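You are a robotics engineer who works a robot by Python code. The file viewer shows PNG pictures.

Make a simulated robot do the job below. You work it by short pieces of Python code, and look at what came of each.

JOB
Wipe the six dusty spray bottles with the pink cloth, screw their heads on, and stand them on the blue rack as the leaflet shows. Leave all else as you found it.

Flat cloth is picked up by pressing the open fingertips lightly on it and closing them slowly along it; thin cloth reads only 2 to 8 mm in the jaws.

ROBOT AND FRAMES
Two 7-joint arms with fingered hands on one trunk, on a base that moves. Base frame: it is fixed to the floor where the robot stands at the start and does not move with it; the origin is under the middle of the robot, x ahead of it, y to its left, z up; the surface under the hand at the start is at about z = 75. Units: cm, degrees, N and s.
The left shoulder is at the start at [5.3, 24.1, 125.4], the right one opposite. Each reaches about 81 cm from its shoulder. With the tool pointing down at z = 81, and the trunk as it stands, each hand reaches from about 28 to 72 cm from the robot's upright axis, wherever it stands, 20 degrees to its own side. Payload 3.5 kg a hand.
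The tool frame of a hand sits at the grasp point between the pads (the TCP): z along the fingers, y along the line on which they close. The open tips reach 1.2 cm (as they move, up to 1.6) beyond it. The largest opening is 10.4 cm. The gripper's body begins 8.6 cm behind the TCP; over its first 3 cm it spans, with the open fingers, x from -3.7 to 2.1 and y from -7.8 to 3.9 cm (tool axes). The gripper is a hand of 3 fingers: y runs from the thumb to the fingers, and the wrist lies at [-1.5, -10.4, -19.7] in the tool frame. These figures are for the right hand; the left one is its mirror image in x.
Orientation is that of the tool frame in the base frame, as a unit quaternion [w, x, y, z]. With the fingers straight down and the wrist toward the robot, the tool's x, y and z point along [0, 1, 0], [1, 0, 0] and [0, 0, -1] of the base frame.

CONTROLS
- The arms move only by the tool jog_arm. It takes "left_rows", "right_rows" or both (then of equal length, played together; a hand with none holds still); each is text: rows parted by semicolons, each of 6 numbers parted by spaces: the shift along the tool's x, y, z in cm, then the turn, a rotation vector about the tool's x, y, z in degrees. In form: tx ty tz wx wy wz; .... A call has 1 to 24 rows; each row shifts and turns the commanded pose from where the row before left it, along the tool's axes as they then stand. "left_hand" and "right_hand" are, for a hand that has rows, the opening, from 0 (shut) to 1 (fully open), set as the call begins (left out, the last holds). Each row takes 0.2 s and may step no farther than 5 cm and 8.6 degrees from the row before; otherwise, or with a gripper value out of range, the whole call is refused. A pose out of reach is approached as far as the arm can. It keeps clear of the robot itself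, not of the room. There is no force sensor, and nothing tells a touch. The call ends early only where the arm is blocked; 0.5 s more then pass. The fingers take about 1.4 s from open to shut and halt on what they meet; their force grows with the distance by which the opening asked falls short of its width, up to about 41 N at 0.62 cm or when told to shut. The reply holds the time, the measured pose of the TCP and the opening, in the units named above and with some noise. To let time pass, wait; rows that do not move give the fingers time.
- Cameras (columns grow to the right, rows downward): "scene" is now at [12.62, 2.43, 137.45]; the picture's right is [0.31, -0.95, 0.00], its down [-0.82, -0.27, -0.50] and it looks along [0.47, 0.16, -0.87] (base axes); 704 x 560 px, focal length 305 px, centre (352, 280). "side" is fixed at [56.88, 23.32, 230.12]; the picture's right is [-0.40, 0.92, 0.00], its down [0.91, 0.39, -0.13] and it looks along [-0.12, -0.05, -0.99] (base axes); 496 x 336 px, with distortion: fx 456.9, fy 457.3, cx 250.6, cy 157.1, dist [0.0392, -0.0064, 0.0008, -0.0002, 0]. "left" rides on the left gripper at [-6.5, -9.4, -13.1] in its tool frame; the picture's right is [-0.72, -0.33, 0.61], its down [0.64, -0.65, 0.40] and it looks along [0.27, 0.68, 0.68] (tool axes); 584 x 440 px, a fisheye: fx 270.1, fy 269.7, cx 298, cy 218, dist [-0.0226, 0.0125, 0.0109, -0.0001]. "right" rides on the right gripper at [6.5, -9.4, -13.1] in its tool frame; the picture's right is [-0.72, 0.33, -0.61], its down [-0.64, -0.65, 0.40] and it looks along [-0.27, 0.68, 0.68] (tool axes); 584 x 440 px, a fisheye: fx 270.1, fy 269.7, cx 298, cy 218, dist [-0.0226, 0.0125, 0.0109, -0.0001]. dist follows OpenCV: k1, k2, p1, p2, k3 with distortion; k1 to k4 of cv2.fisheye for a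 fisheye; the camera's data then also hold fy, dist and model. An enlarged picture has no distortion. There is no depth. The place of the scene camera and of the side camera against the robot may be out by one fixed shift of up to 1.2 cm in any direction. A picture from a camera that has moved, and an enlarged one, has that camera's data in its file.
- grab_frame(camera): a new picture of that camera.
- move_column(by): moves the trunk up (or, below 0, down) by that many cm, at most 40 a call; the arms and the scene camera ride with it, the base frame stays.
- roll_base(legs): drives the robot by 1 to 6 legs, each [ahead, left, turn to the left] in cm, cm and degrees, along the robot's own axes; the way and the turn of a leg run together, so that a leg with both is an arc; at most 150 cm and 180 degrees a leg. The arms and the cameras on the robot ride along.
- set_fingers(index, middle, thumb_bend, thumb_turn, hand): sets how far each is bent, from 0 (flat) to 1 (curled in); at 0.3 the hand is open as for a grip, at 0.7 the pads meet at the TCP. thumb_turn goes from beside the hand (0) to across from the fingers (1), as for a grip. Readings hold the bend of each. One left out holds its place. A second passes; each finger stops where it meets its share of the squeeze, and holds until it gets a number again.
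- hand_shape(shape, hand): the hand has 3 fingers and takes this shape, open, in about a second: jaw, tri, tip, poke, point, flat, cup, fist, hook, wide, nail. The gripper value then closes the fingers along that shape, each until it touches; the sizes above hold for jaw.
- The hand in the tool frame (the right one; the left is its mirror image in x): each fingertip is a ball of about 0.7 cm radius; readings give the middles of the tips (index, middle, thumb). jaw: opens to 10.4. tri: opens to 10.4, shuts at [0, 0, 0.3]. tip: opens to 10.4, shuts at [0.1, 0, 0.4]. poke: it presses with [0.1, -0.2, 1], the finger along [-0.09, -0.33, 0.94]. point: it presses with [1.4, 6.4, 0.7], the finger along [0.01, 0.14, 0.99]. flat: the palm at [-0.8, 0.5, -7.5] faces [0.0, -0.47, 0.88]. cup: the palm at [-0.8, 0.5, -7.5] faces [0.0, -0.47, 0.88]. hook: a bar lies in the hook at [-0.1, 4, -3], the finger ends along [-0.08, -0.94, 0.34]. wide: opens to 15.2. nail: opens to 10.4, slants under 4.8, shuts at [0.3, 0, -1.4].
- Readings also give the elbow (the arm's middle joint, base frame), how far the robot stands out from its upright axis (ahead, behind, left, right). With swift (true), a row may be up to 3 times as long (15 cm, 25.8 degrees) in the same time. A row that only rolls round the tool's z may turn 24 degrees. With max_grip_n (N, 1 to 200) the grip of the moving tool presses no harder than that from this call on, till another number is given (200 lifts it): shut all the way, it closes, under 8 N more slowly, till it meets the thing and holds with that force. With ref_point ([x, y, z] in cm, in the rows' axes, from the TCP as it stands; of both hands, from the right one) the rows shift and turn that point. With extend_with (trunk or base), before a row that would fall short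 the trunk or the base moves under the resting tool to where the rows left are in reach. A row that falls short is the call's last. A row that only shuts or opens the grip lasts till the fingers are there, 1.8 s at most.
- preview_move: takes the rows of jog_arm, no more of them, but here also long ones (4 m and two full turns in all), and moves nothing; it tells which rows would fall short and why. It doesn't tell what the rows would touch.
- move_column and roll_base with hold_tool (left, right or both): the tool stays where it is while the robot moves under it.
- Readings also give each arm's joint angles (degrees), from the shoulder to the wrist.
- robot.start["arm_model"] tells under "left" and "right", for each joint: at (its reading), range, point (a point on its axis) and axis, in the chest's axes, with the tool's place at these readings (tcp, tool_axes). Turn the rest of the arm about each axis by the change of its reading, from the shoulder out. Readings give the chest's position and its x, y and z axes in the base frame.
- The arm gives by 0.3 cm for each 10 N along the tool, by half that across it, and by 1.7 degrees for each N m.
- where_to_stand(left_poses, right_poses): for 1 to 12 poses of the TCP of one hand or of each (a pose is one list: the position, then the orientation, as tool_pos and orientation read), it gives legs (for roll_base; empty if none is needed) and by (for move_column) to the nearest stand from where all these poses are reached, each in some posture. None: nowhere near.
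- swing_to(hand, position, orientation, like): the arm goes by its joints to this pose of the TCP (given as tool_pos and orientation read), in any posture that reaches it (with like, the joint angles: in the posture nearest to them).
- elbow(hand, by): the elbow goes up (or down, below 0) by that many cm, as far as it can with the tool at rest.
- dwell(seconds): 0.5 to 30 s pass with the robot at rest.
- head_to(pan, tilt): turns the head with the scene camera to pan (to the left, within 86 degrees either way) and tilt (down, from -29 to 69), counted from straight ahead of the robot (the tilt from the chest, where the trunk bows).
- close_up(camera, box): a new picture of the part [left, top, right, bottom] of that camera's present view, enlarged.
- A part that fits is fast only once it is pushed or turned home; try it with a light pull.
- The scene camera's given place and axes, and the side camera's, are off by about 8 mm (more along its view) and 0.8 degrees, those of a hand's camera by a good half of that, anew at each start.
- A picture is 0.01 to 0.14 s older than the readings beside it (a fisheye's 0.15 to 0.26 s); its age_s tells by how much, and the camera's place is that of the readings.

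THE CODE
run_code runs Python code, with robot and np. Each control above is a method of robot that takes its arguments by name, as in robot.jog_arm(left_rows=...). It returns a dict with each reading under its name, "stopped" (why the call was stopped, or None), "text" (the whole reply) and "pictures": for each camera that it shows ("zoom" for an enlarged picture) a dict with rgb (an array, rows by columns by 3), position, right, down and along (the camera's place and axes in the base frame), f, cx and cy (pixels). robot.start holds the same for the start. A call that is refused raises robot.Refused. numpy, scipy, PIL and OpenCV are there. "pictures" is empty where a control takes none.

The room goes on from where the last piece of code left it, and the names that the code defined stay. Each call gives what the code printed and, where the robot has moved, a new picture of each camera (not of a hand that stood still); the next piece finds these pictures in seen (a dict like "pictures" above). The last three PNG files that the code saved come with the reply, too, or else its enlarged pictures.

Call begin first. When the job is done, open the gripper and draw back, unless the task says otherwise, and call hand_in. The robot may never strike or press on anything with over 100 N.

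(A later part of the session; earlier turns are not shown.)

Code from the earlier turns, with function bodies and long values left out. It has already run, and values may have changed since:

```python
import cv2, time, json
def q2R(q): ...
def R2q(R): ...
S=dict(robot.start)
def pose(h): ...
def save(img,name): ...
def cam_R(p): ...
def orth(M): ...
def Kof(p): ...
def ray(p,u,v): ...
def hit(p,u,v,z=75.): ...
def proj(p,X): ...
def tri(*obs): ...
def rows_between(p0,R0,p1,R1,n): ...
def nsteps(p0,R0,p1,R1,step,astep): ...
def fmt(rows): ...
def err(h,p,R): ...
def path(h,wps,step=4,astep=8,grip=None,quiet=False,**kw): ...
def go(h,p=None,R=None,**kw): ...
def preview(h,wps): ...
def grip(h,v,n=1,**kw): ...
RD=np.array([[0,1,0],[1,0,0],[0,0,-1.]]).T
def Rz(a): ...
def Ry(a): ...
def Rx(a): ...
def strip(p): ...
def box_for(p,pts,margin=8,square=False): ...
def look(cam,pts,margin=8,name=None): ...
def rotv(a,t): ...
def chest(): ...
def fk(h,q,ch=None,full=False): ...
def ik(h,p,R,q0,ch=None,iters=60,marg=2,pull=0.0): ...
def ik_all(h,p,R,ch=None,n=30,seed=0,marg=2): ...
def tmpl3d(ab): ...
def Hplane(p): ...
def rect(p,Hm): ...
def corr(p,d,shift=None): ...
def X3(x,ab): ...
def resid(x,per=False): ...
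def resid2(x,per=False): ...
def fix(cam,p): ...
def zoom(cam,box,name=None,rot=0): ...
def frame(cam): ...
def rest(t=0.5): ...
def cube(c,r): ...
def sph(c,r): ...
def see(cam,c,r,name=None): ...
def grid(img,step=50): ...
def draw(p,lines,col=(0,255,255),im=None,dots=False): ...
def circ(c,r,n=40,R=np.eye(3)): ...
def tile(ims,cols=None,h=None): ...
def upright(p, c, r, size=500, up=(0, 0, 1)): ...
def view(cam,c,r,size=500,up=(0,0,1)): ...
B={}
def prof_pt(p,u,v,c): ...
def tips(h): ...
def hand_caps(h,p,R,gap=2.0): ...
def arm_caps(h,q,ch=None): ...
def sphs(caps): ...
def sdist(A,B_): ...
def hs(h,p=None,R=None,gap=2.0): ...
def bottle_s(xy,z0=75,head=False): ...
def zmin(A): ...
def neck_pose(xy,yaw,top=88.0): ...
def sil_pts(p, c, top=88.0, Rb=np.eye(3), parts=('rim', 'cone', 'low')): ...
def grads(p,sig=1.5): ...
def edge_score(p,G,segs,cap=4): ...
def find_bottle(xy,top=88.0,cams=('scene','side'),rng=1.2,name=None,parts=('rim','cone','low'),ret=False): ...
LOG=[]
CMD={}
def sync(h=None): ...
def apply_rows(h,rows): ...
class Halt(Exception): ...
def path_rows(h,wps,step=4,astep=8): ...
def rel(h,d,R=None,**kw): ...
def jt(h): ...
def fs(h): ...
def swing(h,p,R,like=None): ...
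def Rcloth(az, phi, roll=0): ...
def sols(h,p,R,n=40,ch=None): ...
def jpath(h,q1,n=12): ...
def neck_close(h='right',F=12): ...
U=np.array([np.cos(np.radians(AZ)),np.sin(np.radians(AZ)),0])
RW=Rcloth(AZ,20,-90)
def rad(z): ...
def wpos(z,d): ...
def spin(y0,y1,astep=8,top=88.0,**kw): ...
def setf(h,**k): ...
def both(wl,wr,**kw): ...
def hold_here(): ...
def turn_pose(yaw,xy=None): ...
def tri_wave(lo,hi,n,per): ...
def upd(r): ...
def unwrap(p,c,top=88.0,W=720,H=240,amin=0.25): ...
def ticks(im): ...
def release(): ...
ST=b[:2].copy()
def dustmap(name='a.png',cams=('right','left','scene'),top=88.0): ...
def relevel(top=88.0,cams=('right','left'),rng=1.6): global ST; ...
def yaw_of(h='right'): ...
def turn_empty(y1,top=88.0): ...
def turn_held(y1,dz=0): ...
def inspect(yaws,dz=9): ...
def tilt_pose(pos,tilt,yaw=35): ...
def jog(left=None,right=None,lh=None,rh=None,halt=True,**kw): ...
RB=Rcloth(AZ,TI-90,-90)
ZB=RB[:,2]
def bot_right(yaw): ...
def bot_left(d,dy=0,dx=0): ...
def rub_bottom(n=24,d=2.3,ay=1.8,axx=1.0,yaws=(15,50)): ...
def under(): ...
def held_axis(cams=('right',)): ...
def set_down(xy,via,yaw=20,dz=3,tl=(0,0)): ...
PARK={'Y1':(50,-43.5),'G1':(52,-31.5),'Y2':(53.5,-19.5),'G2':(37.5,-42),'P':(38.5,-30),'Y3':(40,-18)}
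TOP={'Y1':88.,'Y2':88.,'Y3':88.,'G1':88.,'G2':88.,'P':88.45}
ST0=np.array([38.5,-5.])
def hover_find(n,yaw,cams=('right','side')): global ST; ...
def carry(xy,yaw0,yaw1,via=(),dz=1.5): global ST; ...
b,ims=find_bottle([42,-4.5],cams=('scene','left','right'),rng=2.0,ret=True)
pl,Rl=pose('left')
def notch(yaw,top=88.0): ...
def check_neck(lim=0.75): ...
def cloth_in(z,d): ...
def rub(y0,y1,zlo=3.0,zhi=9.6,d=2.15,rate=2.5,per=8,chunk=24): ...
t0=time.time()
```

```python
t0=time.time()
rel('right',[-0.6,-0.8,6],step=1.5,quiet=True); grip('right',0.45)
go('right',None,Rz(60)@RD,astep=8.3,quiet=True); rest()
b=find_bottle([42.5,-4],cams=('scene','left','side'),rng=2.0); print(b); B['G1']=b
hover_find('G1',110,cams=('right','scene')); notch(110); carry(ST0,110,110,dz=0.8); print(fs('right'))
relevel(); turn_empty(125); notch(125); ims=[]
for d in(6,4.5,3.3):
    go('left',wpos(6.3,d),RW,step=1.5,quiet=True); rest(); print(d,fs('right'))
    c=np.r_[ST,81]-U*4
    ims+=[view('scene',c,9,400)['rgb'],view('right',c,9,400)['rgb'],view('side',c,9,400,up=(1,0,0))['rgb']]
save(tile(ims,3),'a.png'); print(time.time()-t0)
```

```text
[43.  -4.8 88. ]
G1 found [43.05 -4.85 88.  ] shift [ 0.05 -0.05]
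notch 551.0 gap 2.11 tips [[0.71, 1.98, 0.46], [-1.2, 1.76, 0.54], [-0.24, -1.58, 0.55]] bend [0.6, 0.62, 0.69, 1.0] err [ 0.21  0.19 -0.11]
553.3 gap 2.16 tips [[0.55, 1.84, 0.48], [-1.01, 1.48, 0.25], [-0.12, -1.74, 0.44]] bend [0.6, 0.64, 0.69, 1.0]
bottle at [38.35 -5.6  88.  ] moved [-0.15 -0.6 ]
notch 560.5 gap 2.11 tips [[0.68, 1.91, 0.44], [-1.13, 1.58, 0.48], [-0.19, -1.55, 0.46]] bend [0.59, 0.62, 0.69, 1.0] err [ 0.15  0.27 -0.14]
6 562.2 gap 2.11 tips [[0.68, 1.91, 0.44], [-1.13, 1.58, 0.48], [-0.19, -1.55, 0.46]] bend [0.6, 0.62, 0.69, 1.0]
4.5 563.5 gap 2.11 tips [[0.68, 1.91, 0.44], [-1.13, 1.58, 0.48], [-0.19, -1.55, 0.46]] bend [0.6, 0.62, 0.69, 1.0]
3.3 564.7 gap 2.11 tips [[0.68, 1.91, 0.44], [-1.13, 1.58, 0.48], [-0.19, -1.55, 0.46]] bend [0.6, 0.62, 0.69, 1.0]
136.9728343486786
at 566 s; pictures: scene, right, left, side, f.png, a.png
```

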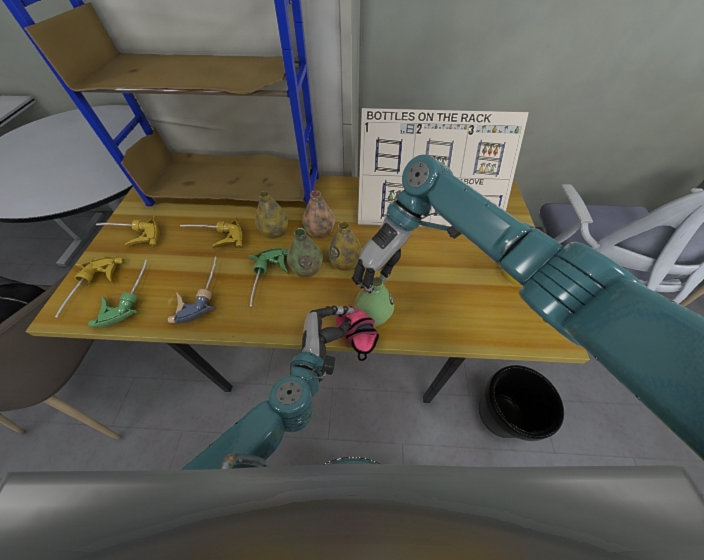

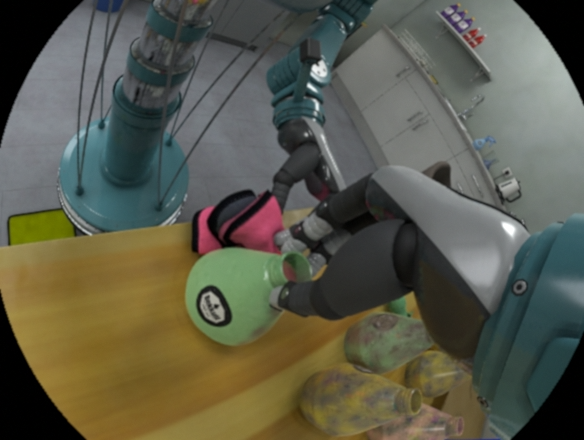

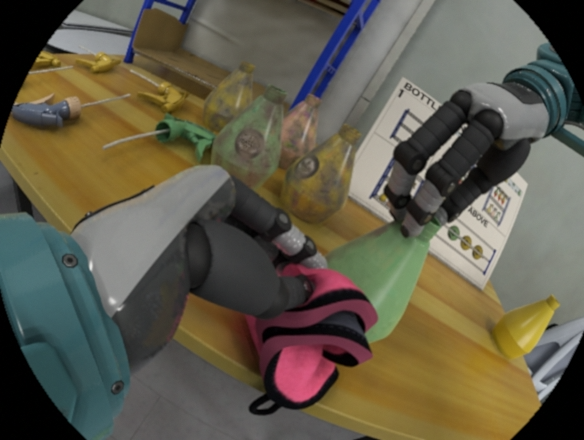

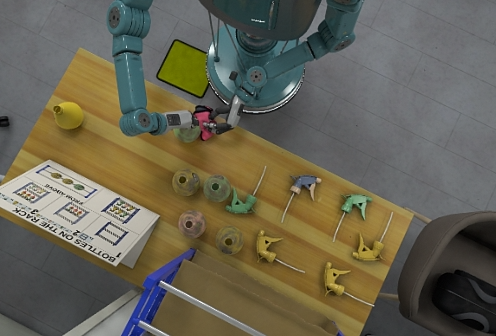

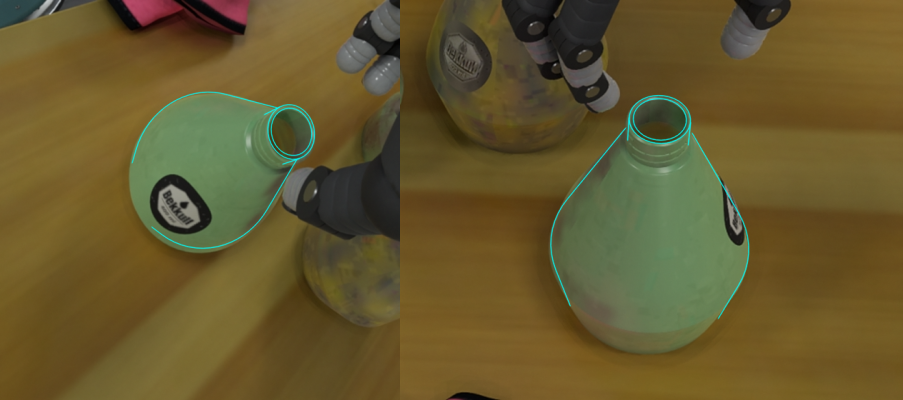

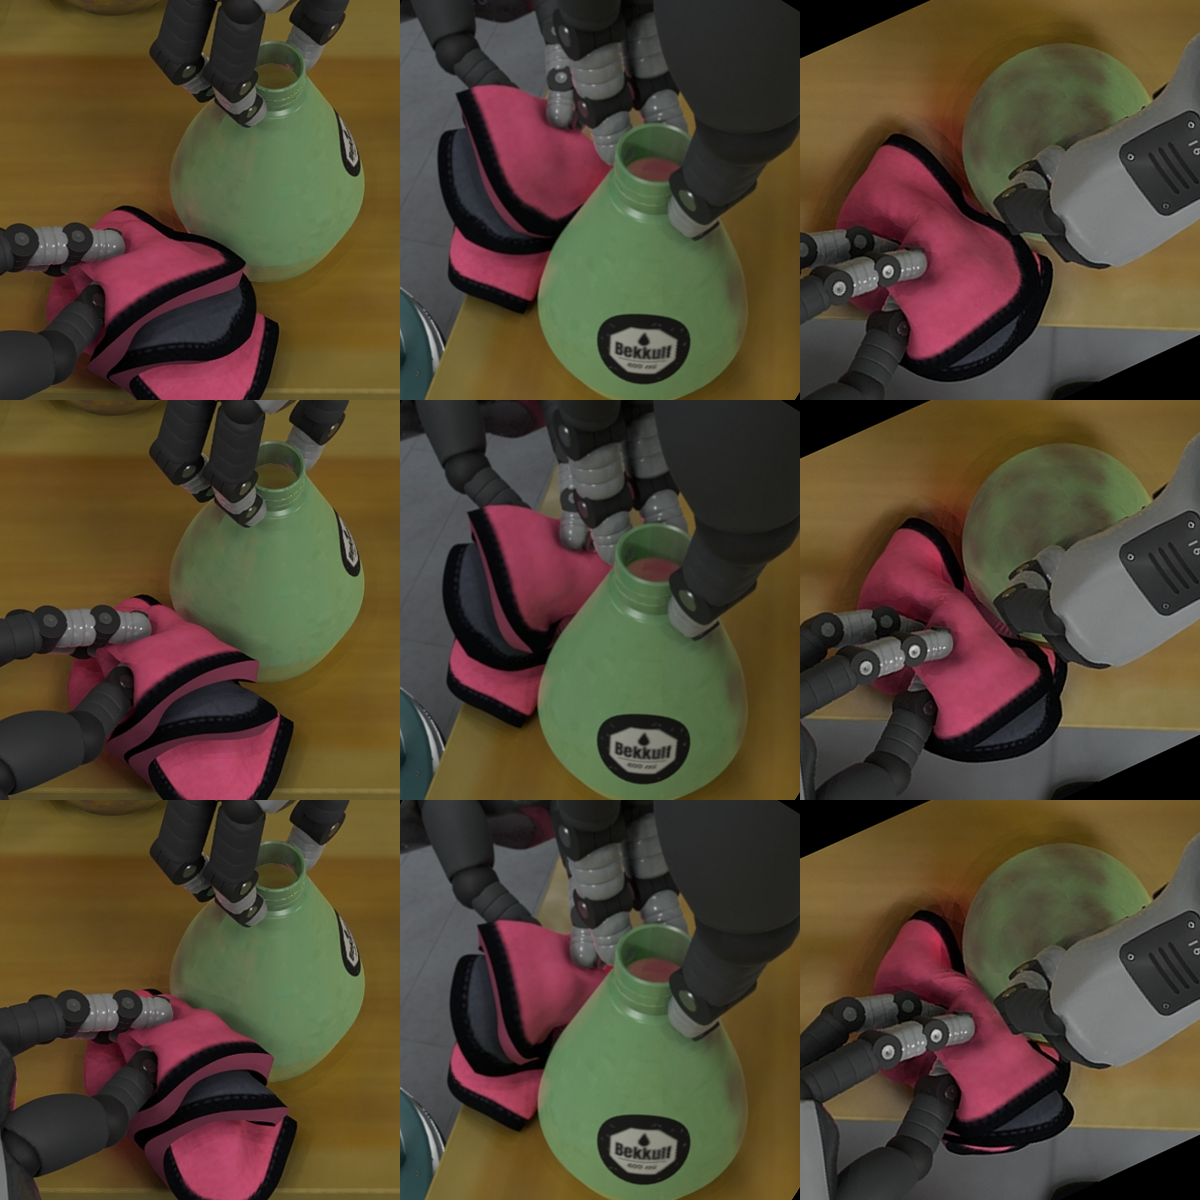

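```python
t0=time.time()
go('left',wpos(6.5,9),RW,step=2.5,quiet=True)
def cloth_in(z,d): go('left',wpos(z,d),RW,step=1.8,quiet=True)
relevel(); turn_empty(-20); notch(-20); turn_held(10)
y=rub(10,140,d=3.2,chunk=16); rest()
save(dustmap(cams=('right','left','scene')),'a.png'); print(time.time()-t0)
```

```text
bottle at [38.55 -5.8  88.  ] moved [ 0.2 -0.2]
notch 579.6 gap 2.04 tips [[0.55, 1.86, 0.38], [-1.11, 1.9, 0.43], [-0.16, -1.42, 0.57]] bend [0.61, 0.6, 0.69, 1.0] err [ 0.27  0.06 -0.17]
53 586.1 gap 2.06 tips [[0.53, 2.04, 0.36], [-1.11, 1.9, 0.43], [-0.08, -1.42, 0.48]] bend [0.6, 0.6, 0.69, 1.0]
97 590.0 gap 2.02 tips [[0.49, 1.76, 0.4], [-1.04, 1.73, 0.5], [-0.31, -1.62, 0.45]] bend [0.62, 0.61, 0.68, 1.0]
140 593.8 gap 2.02 tips [[0.49, 1.76, 0.4], [-1.04, 1.73, 0.5], [-0.31, -1.62, 0.45]] bend [0.61, 0.61, 0.68, 1.0]
165.03028440475464
at 596 s; pictures: scene, right, left, side, a.png
```

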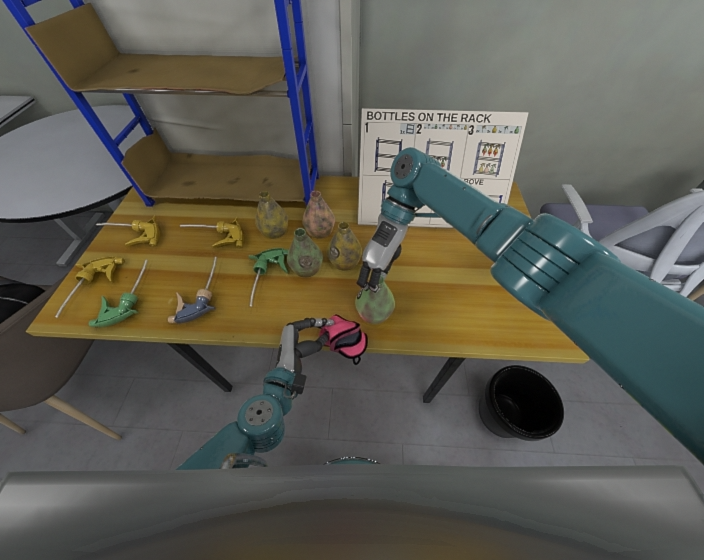

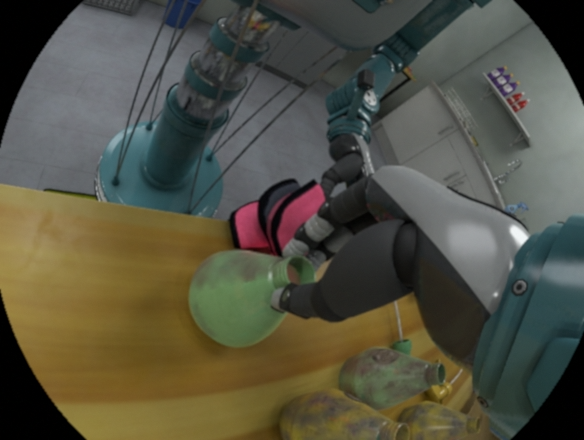

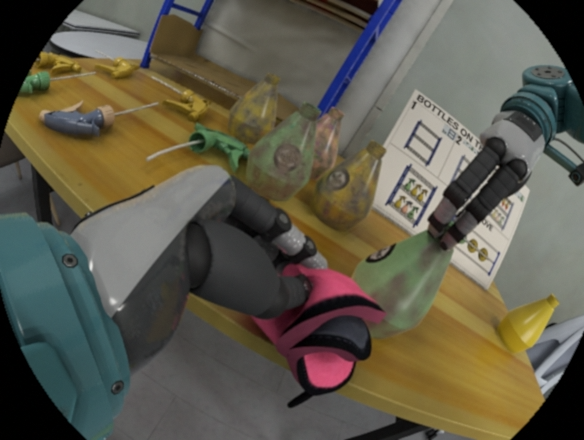

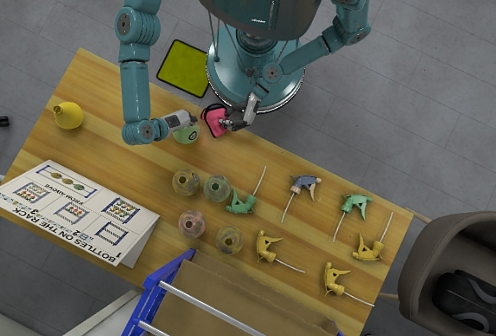

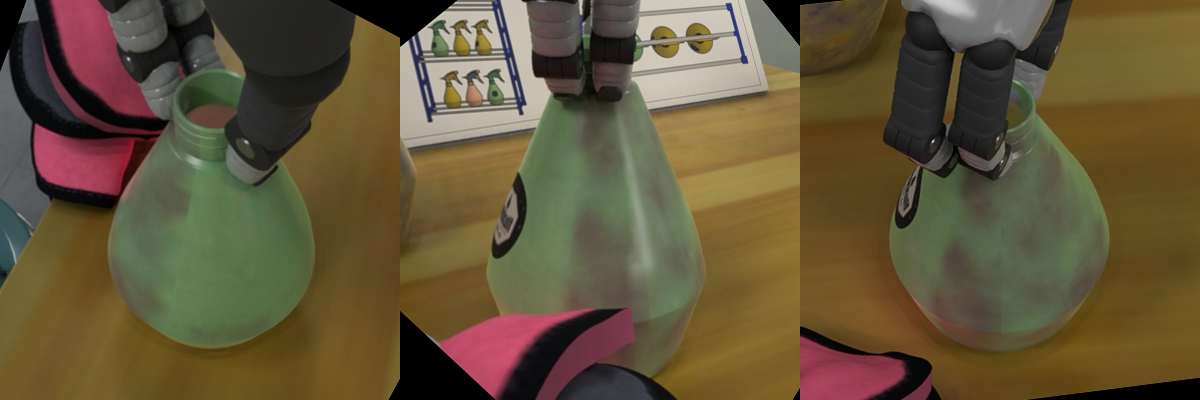

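```python
t0=time.time()
def side_pass(top=88.0,regrip=True,yend=85,extra=0,d=2.25,rate=1.75):
    if regrip: relevel(top,rng=1.4); turn_empty(138,top); notch(138,top)
    y=rub(yaw_of(),yend,d=d,rate=rate,chunk=16)
    if y>yend+1 or not check_neck(): raise Halt('grip')
    if extra: turn_held(yend-extra)
side_pass(regrip=False); rest(); ims=[dustmap()]
side_pass(); rest(); ims.append(dustmap())
save(np.vstack(ims),'a.png'); print(time.time()-t0)
```

```text
112 600.5 gap 2.02 tips [[0.5, 1.73, 0.31], [-1.04, 1.73, 0.5], [-0.49, -1.52, 0.53]] bend [0.62, 0.61, 0.68, 1.0]
85 604.3 gap 1.99 tips [[0.5, 1.73, 0.31], [-1.04, 1.73, 0.5], [-0.49, -1.52, 0.53]] bend [0.62, 0.61, 0.68, 1.0]
bottle at [38.75 -5.9  88.  ] moved [ 0.2 -0.1]
notch 614.9 gap 2.08 tips [[0.73, 1.94, 0.46], [-1.18, 1.59, 0.33], [-0.35, -1.49, 0.54]] bend [0.6, 0.64, 0.69, 1.0] err [0.31 0.16 0.03]
112 620.0 gap 2.01 tips [[0.53, 1.95, 0.43], [-1.07, 1.54, 0.37], [0.09, -1.46, 0.48]] bend [0.59, 0.64, 0.7, 1.0]
85 623.7 gap 2.02 tips [[0.53, 1.73, 0.48], [-1.07, 1.54, 0.37], [-0.04, -1.73, 0.51]] bend [0.61, 0.64, 0.7, 1.0]
284.3141391277313
at 626 s; pictures: scene, right, side, a.png
```

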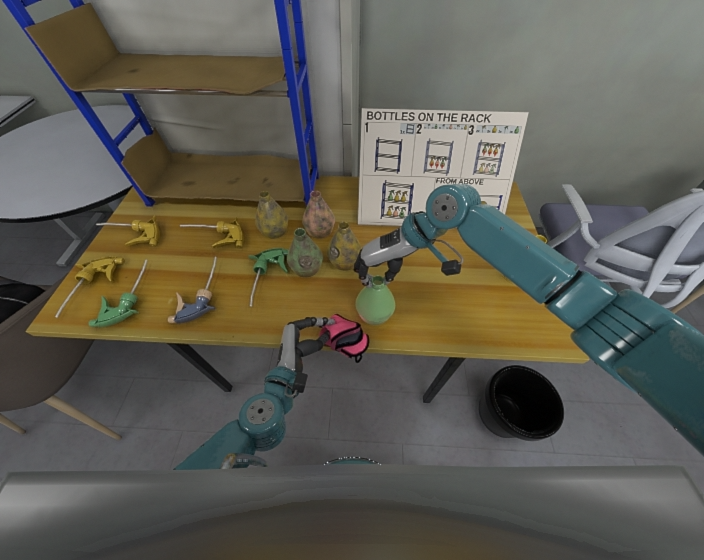

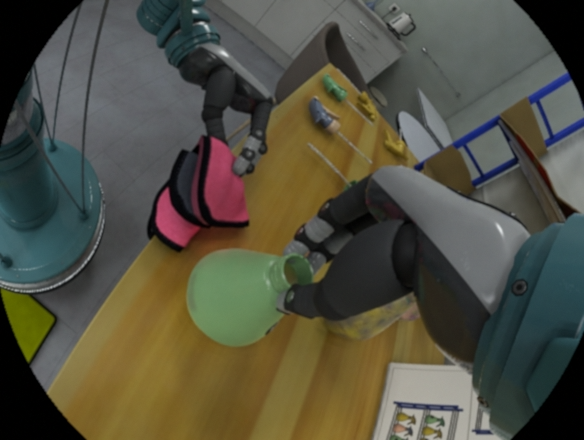

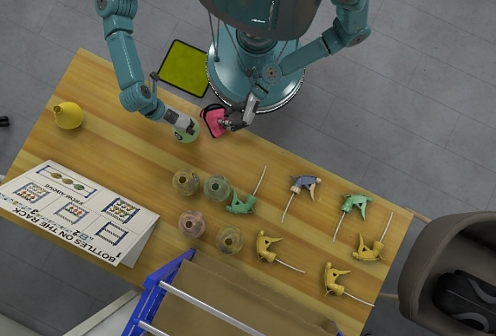

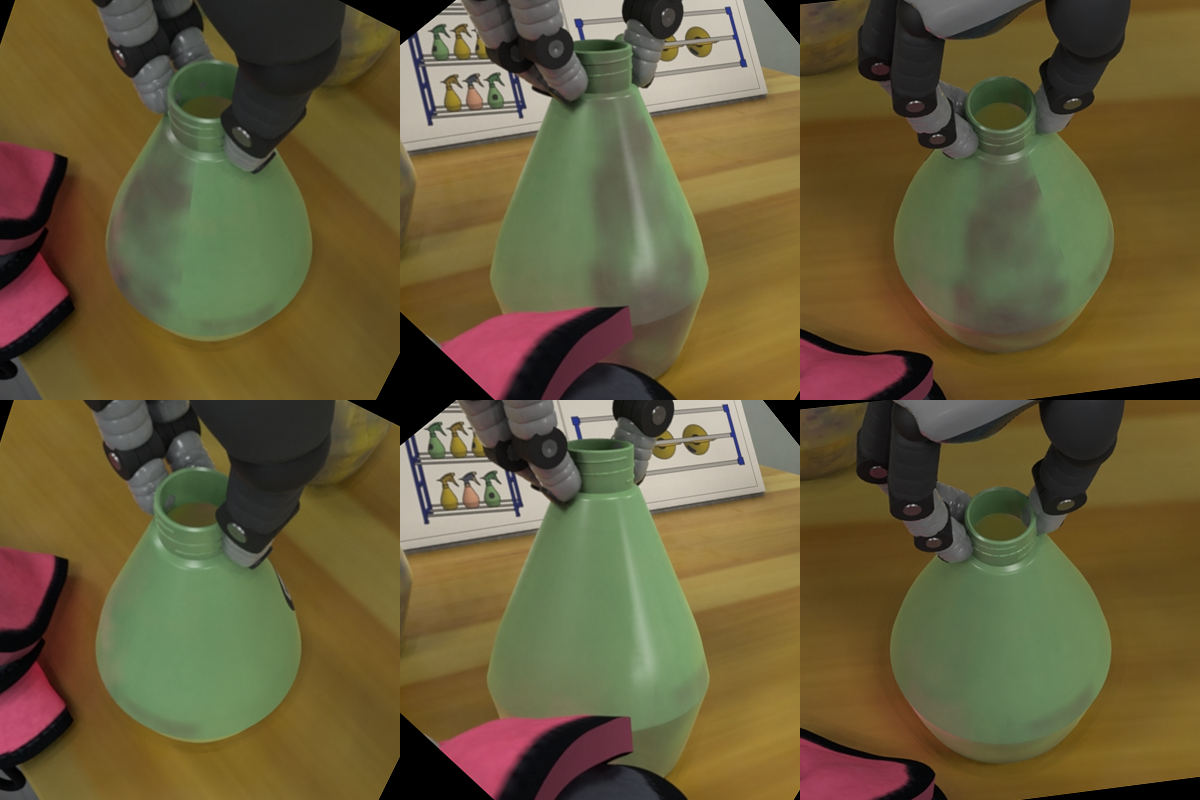

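```python
t0=time.time()
turn_held(55); relevel(rng=1.4); turn_empty(138); notch(138)
y=rub(138,85,zlo=2.6,zhi=7.5,d=2.25,rate=2.2,chunk=12)
relevel(rng=1.4); turn_empty(135); notch(135)
go('left',wpos(4,11),RW,step=2.5,quiet=True)
save(inspect([135,55,-25],dz=12),'a.png'); print(fs('right'),time.time()-t0)
```

```text
bottle at [38.5  -5.55 88.  ] moved [-0.25  0.35]
notch 637.5 gap 2.09 tips [[0.69, 1.92, 0.42], [-1.21, 1.79, 0.51], [-0.19, -1.59, 0.39]] bend [0.61, 0.61, 0.68, 1.0] err [ 0.14  0.24 -0.03]
112 641.6 gap 2.05 tips [[0.48, 2.07, 0.48], [-1.06, 1.64, 0.32], [-0.04, -1.36, 0.5]] bend [0.58, 0.63, 0.69, 1.0]
85 644.6 gap 1.99 tips [[0.48, 2.07, 0.48], [-1.06, 1.64, 0.32], [-0.17, -1.36, 0.48]] bend [0.58, 0.63, 0.69, 1.0]
bottle at [37.9  -5.15 88.  ] moved [-0.6  0.4]
notch 654.4 gap 2.11 tips [[0.61, 1.9, 0.35], [-1.16, 1.76, 0.52], [-0.19, -1.63, 0.52]] bend [0.6, 0.61, 0.69, 1.0] err [ 0.15  0.18 -0.11]
664.8 gap 2.04 tips [[0.74, 1.81, 0.43], [-1.19, 1.33, 0.3], [-0.04, -1.69, 0.49]] bend [0.61, 0.66, 0.69, 1.0] 281.9525787830353
at 665 s; pictures: scene, right, left, side, a.png
```

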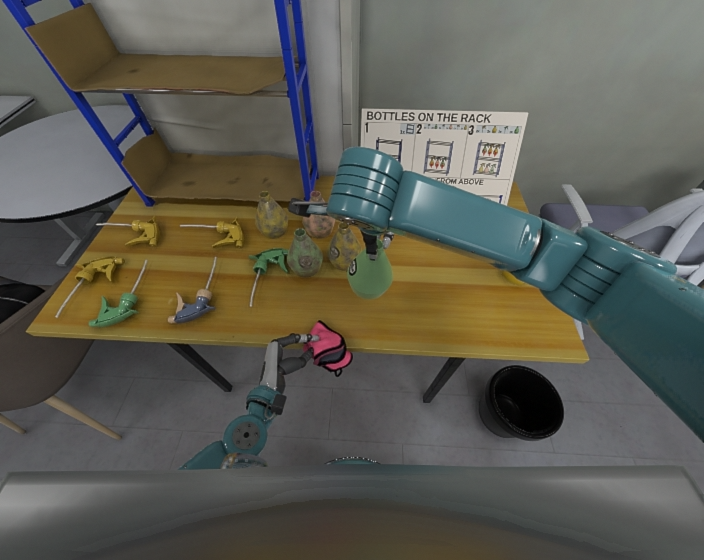

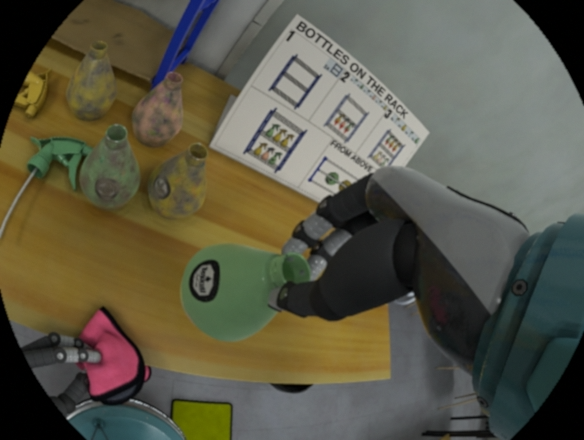

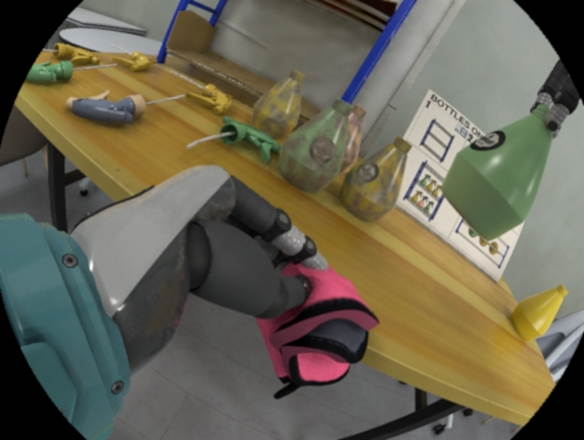

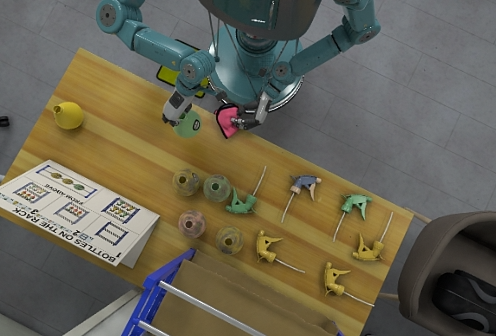

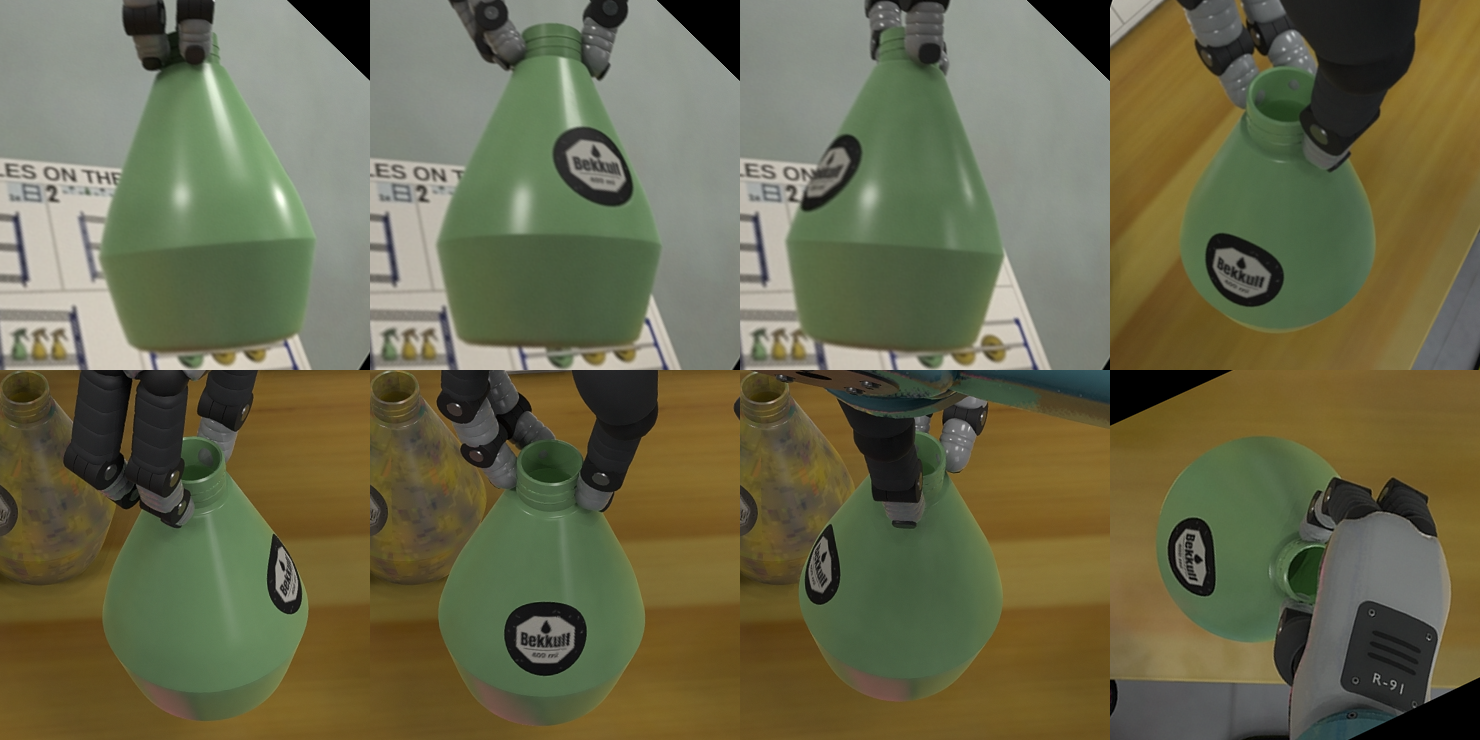

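```python
t0=time.time()
def notch(yaw,top=88.0):
    go('right',*neck_pose(ST,yaw,top),step=1.0,quiet=True)
    e=pose('right')[0]-CMD['right'][0]
    if np.linalg.norm(e)>0.2:
        sync('right'); go('right',*neck_pose(ST,yaw,top),step=1.0,quiet=True)
    grip('right',0.28,max_grip_n=15)
    setf('right',index=0.63,middle=0.636)
    setf('right',thumb_bend=0.70,thumb_turn=1.0); print('notch',fs('right'),'err',e)
    hold_here()
    if not check_neck(): raise Halt('grip')
def put_here(yaw=None):
    p_,R_=turn_pose(yaw_of() if yaw is None else yaw)
    go('right',p_+[0,0,1.2],R_,step=3,quiet=True); go('right',p_+[0,0,0.15],R_,step=0.55,quiet=True)
PB=np.array([39.5,-9,93])
def do_bottom(top=88.0):
    global LB
    LB=top-75-0.37
    path('right',[(CMD['right'][0]+[0,0,4.5],None),bot_right(25)],step=2.5,astep=7,quiet=True)
    go('left',*bot_left(10),step=3,astep=7,quiet=True)
    if not check_neck(): raise Halt('grip')
    go('left',*bot_left(2.4),step=1.5,quiet=True)
    for i in (0,12):
        if not check_neck(0.8): break
        k=np.arange(i+1,i+13)
        both([bot_left(2.4,1.8*np.sin(2*np.pi*j/6),1.0*np.sin(2*np.pi*j/12)) for j in k],[bot_right(25+16*np.sin(2*np.pi*j/24)) for j in k]); print(fs('right'))
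    path('left',[bot_left(8),(np.r_[ST0,80]-U*17,RW)],step=3,astep=7,quiet=True); rest()
    pc=pose('right')[0]+pose('right')[1][:,2]*12.3
    return view('left',pc,6,450)['rgb']
def bot_left(d,dy=0,dx=0): return PB-ZB*(LB+d)+RB[:,1]*dy+RB[:,0]*dx,RB
def box_for(p,pts,margin=8,square=False):
    uv=proj(p,pts); H,W=p['rgb'].shape[:2]
    l,t=uv.min(0)-margin; r_,b=uv.max(0)+margin
    return [max(0,l),max(0,t),min(W,r_),min(H,b)]
turn_held(30,3); put_here(); relevel(); turn_empty(30); notch(30)
im=do_bottom(); save(im,'a.png'); print(time.time()-t0)
```

```text
bottle at [37.7  -4.75 88.  ] moved [-0.2  0.4]
notch 675.9 gap 1.96 tips [[0.61, 1.82, 0.48], [-1.19, 1.91, 0.48], [-0.21, -1.58, 0.5]] bend [0.61, 0.6, 0.68, 1.0] err [0.16 0.17 0.  ]
685.3 gap 1.97 tips [[0.67, 1.73, 0.52], [-1.1, 1.79, 0.6], [-0.15, -1.71, 0.44]] bend [0.61, 0.61, 0.7, 1.0]
688.3 gap 1.94 tips [[0.67, 1.73, 0.52], [-1.18, 1.84, 0.49], [-0.51, -1.53, 0.49]] bend [0.61, 0.6, 0.7, 1.0]
159.08881402015686
at 691 s; pictures: scene, right, left, side, a.png
```

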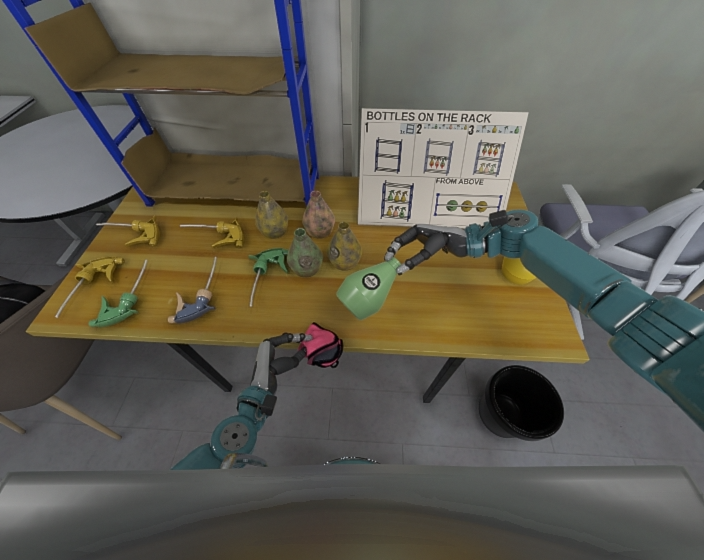

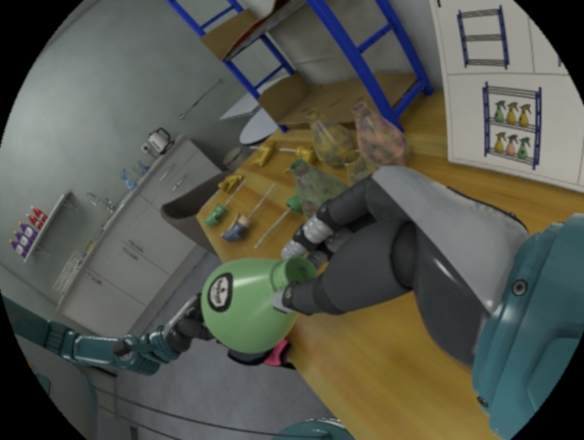

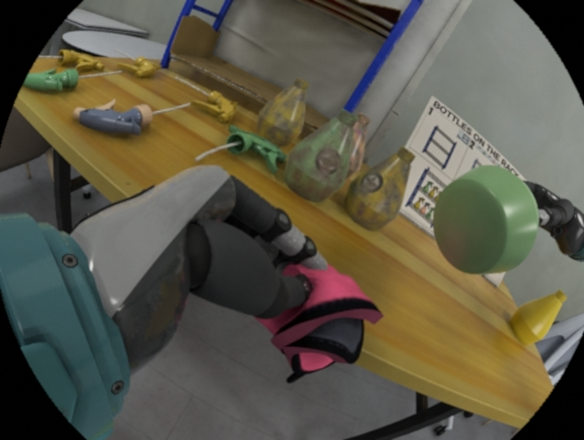

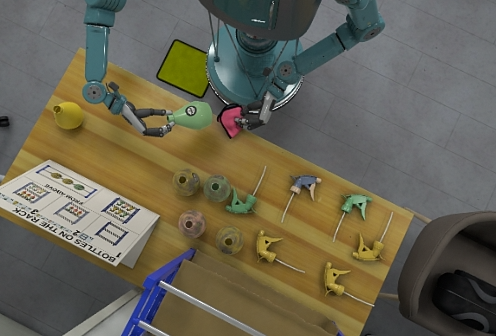

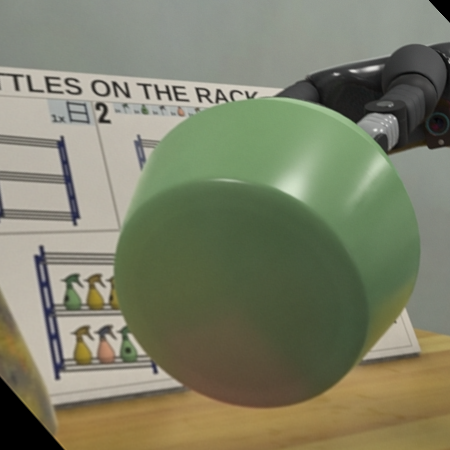

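```python
t0=time.time()
def park(n,via=(),yaw=20,start=(39,-9),dz=3):
    global ST
    p_,R_=turn_pose(yaw+5,start); go('right',p_+[0,0,6],R_,step=2.5,astep=7,quiet=True); rest()
    tl,im2=held_axis(); print('tilt in hand',tl)
    xy=PARK[n]
    path('right',[(turn_pose(yaw,v)[0]+[0,0,dz],turn_pose(yaw)[1]) for v in list(via)+[xy]],step=3.5,quiet=True)
    p_,R_=turn_pose(yaw,xy); Rc=R_@Rx(180)@Rx(tl[0])@Ry(tl[1])@Rx(180); R2=R_@Rc.T@R_
    go('right',p_+[0,0,1],R2,step=1.5,quiet=True); go('right',p_+[0,0,0.1],R2,step=0.45,quiet=True)
    release(); rel('right',[0,0,6],step=3,quiet=True); rest()
    B[n],ims=find_bottle(xy,TOP[n],cams=('right','scene'),ret=True); print(n,'parked',B[n])
    return tile(ims,h=400)
im=park('G1',[(43,-22)])
print(preview('right',[(neck_pose(B['Y2'],20)[0]+[0,0,7],Rz(20)@RD),neck_pose(B['Y2'],20)]))
print(preview('right',[(neck_pose(B['G2'],30)[0]+[0,0,7],Rz(30)@RD),neck_pose(B['G2'],30)]))
save(im,'a.png'); print(time.time()-t0)
```

```text
tilt in hand [0.5 5.5]
G1 parked [ 51.8  -31.65  88.  ]
every row is in reach
right fingertips at the last pose, as now bent (base frame): [[57.3, 3.0, 87.1], [57.9, 1.4, 87.1], [52.1, 0.5, 87.2]]
right hand would fall short: row 2 (row 2: joint 2 at its end (1 is at the shoulder); short by 6.4 cm and 0.0 degrees; the last pose is in reach with the trunk moved by -15.0 cm; with extend_with the robot looks for a place from which the rows are in reach)
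right fingertips at the last pose, as now bent (base frame): [[54.9, 13.7, 87.1], [55.8, 12.2, 87.1], [50.2, 10.3, 87.2]]
55.46102023124695
at 702 s; pictures: scene, right, side, a.png
```

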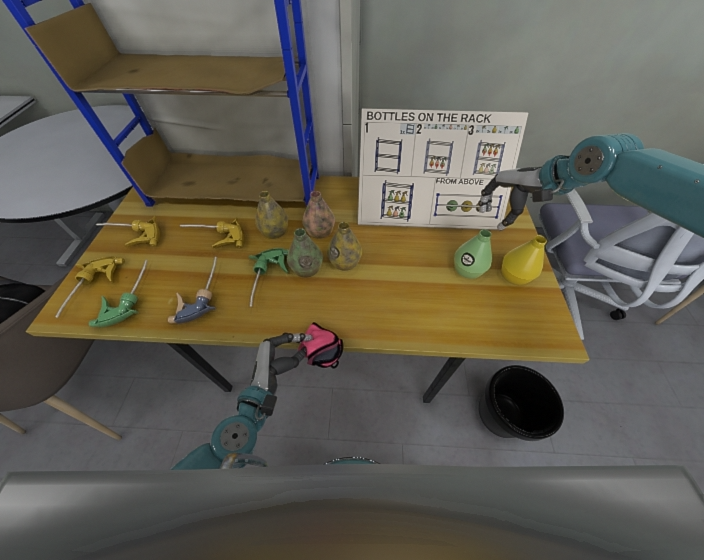

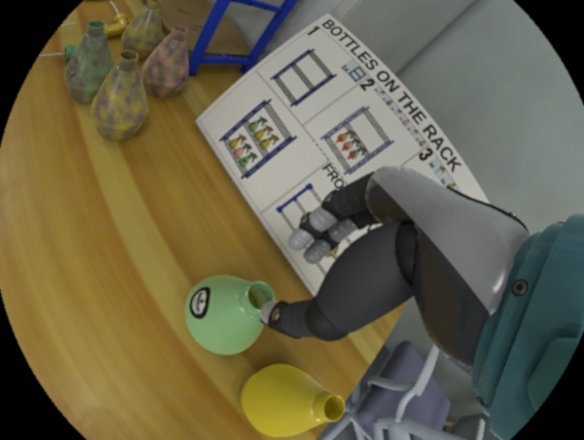

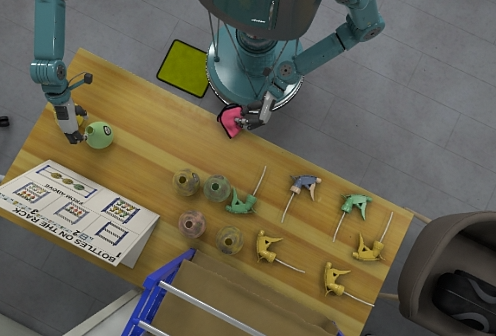

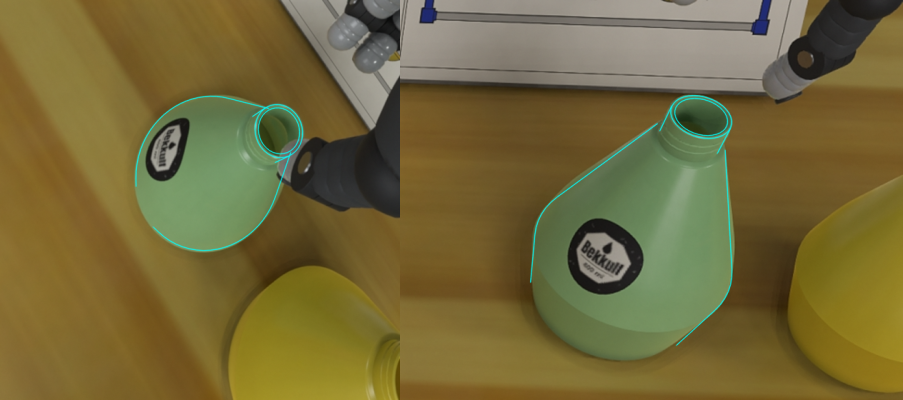

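```python
t0=time.time()
def side_pass(top=88.0,yend=66,d=2.25):
    relevel(top,rng=1.4); turn_empty(138,top); notch(138,top)
    y=rub(138,yend,zlo=2.8,zhi=9.4,d=d,rate=(138-yend)/32,chunk=8)
    if y>yend+1 or not check_neck(): raise Halt('grip at %.0f'%y)
hover_find('Y2',20); notch(20); carry(ST0,20,80,via=[(50,-2)],dz=1.2); print(fs('right'))
side_pass(); side_pass(); rest(); save(dustmap(),'a.png'); print(time.time()-t0)
```

```text
Y2 found [54.76  1.42 88.  ] shift [-0.1   0.05]
notch 710.9 gap 1.94 tips [[0.71, 1.81, 0.47], [-1.24, 1.91, 0.42], [-0.3, -1.53, 0.44]] bend [0.61, 0.6, 0.67, 1.0] err [-0.15  0.04 -0.21]
714.6 gap 2.00 tips [[0.66, 1.92, 0.48], [-1.12, 2.0, 0.52], [-0.15, -1.57, 0.58]] bend [0.6, 0.6, 0.68, 1.0]
bottle at [38.45 -5.35 88.  ] moved [-0.05 -0.35]
notch 723.1 gap 1.97 tips [[0.68, 1.77, 0.44], [-1.15, 1.95, 0.48], [-0.27, -1.67, 0.45]] bend [0.61, 0.6, 0.67, 1.0] err [-0.   -0.07 -0.01]
120 727.1 gap 1.91 tips [[0.68, 1.83, 0.44], [-1.22, 1.81, 0.26], [-0.07, -1.49, 0.59]] bend [0.61, 0.62, 0.68, 1.0]
102 729.2 gap 1.93 tips [[0.68, 1.83, 0.44], [-1.22, 1.81, 0.26], [-0.07, -1.49, 0.59]] bend [0.62, 0.62, 0.68, 1.0]
84 731.2 gap 1.92 tips [[0.76, 1.73, 0.47], [-1.21, 1.7, 0.26], [-0.16, -1.6, 0.48]] bend [0.62, 0.62, 0.68, 1.0]
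66 733.3 gap 1.93 tips [[0.58, 1.69, 0.51], [-1.03, 1.71, 0.52], [0.1, -1.71, 0.53]] bend [0.62, 0.62, 0.68, 1.0]
bottle at [38.1  -5.55 88.  ] moved [-0.35 -0.2 ]
notch 743.6 gap 1.91 tips [[0.76, 1.82, 0.39], [-1.19, 1.85, 0.38], [-0.08, -1.47, 0.48]] bend [0.61, 0.6, 0.68, 1.0] err [-0.1  -0.04 -0.03]
120 747.1 gap 1.89 tips [[0.56, 1.66, 0.51], [-1.05, 1.91, 0.61], [-0.37, -1.59, 0.49]] bend [0.62, 0.6, 0.7, 1.0]
102 749.5 gap 1.89 tips [[0.6, 1.57, 0.51], [-1.05, 1.91, 0.61], [-0.4, -1.64, 0.5]] bend [0.62, 0.6, 0.7, 1.0]
84 751.6 gap 1.88 tips [[0.6, 1.57, 0.51], [-1.05, 1.91, 0.61], [-0.4, -1.64, 0.5]] bend [0.62, 0.6, 0.7, 1.0]
66 753.7 gap 1.88 tips [[0.6, 1.57, 0.51], [-1.05, 1.91, 0.61], [-0.4, -1.64, 0.5]] bend [0.62, 0.6, 0.7, 1.0]
452.4217848777771
at 756 s; pictures: scene, right, left, side, f.png, a.png
```

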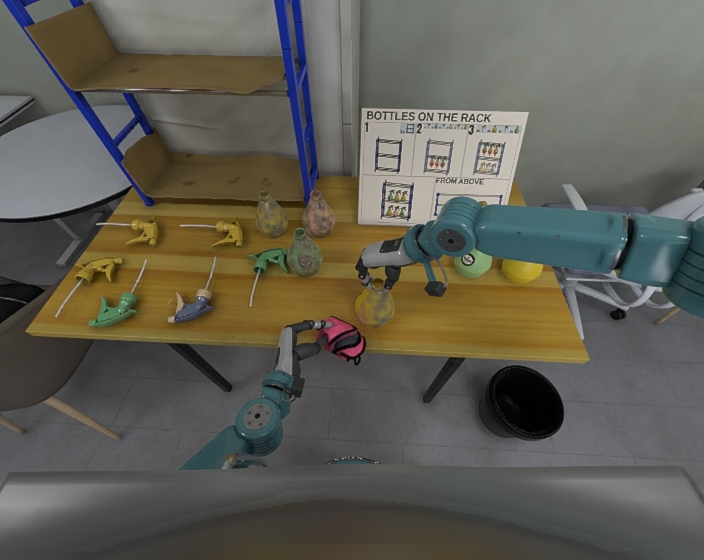

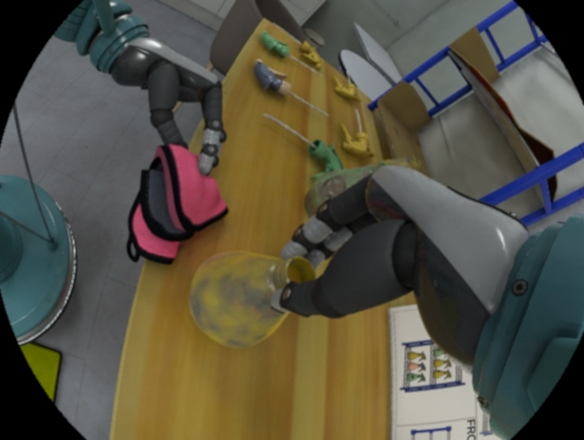

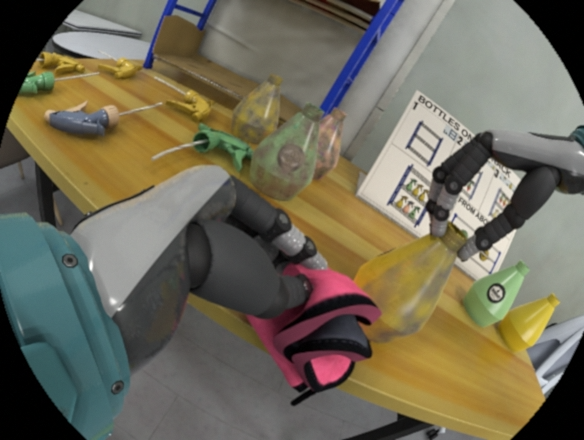

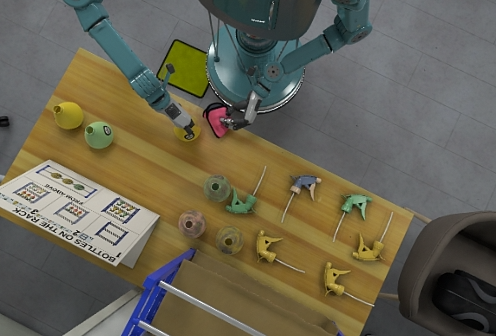

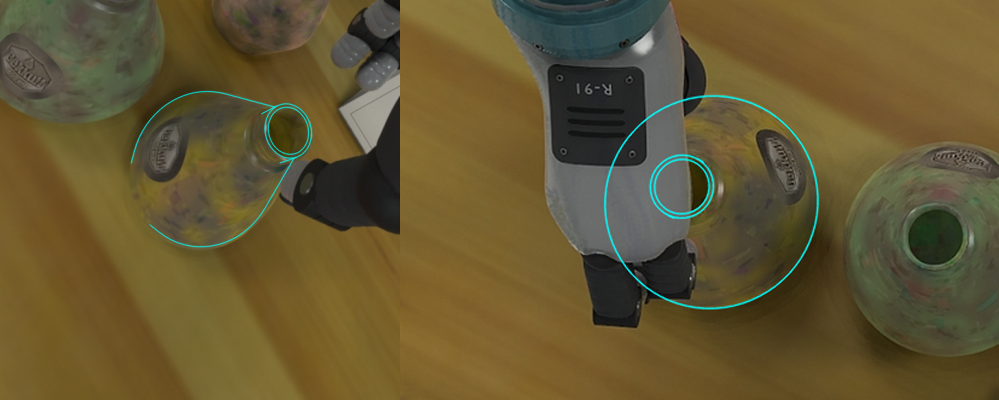

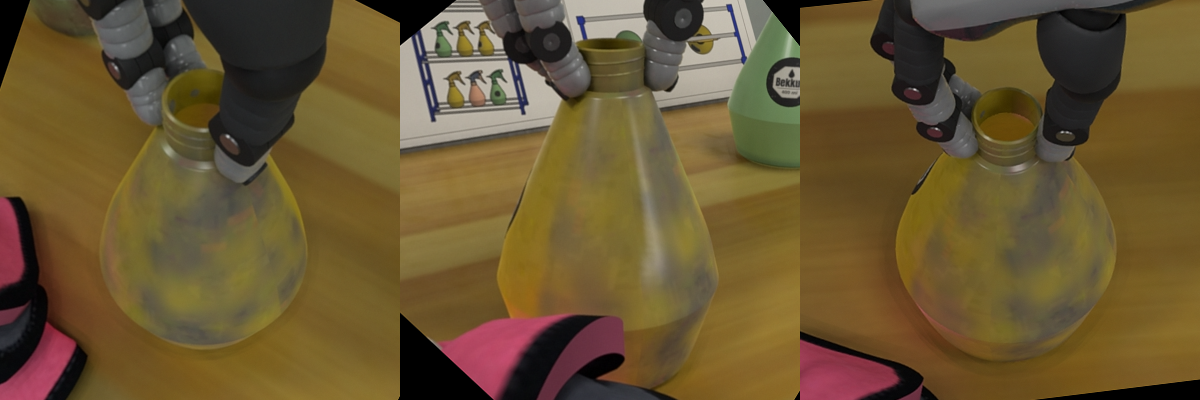

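```python
t0=time.time()
_print=print
def rub(y0,y1,zlo=3.0,zhi=9.6,d=2.15,rate=2.5,per=8,chunk=24):
    n=int(round(abs(y1-y0)/rate/per))*per; n=max(n,per)
    zs=tri_wave(zlo,zhi,n,per); ys=np.linspace(y0,y1,n+1)[1:]
    cloth_in((zlo+zhi)/2,d); y=y0
    if check_neck():
        for i in range(0,n,chunk):
            both([(wpos(z,d),RW) for z in zs[i:i+chunk]],[turn_pose(y) for y in ys[i:i+chunk]]); y=ys[min(i+chunk-1,n-1)]
            if not check_neck(): break
    print('  rubbed to %.0f'%y,fs('right'))
    go('left',wpos(6.5,9),RW,step=2.5,quiet=True)
    return y
for k in range(3): side_pass()
rest(); save(dustmap(),'a.png'); print(time.time()-t0)
```

```text
bottle at [38.05 -6.   88.  ] moved [-0.05 -0.45]
notch 764.7 gap 1.78 tips [[0.72, 1.69, 0.39], [-1.03, 2.01, 0.48], [-0.27, -1.51, 0.52]] bend [0.62, 0.6, 0.68, 1.0] err [-0.13 -0.07  0.06]
  rubbed to 66 774.3 gap 1.76 tips [[0.52, 1.78, 0.45], [-1.03, 1.94, 0.55], [-0.12, -1.44, 0.53]] bend [0.61, 0.6, 0.69, 1.0]
bottle at [38.15 -6.2  88.  ] moved [ 0.1 -0.2]
notch 785.2 gap 1.95 tips [[0.7, 1.72, 0.35], [-1.24, 1.86, 0.51], [-0.32, -1.56, 0.51]] bend [0.62, 0.6, 0.68, 1.0] err [-0.23  0.1  -0.05]
  rubbed to 66 794.8 gap 1.90 tips [[0.5, 1.83, 0.47], [-1.09, 2.02, 0.51], [-0.19, -1.5, 0.55]] bend [0.61, 0.6, 0.7, 1.0]
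bottle at [38.05 -6.4  88.  ] moved [-0.1 -0.2]
notch 805.4 gap 1.91 tips [[0.73, 1.72, 0.4], [-1.05, 1.99, 0.56], [-0.33, -1.45, 0.41]] bend [0.62, 0.6, 0.68, 1.0] err [0.05 0.03 0.04]
  rubbed to 66 815.5 gap 1.94 tips [[0.54, 1.41, 0.49], [-0.97, 1.77, 0.38], [-0.8, -1.78, 0.47]] bend [0.64, 0.62, 0.7, 1.0]
490.55550742149353
at 817 s; pictures: scene, right, left, side, a.png
```

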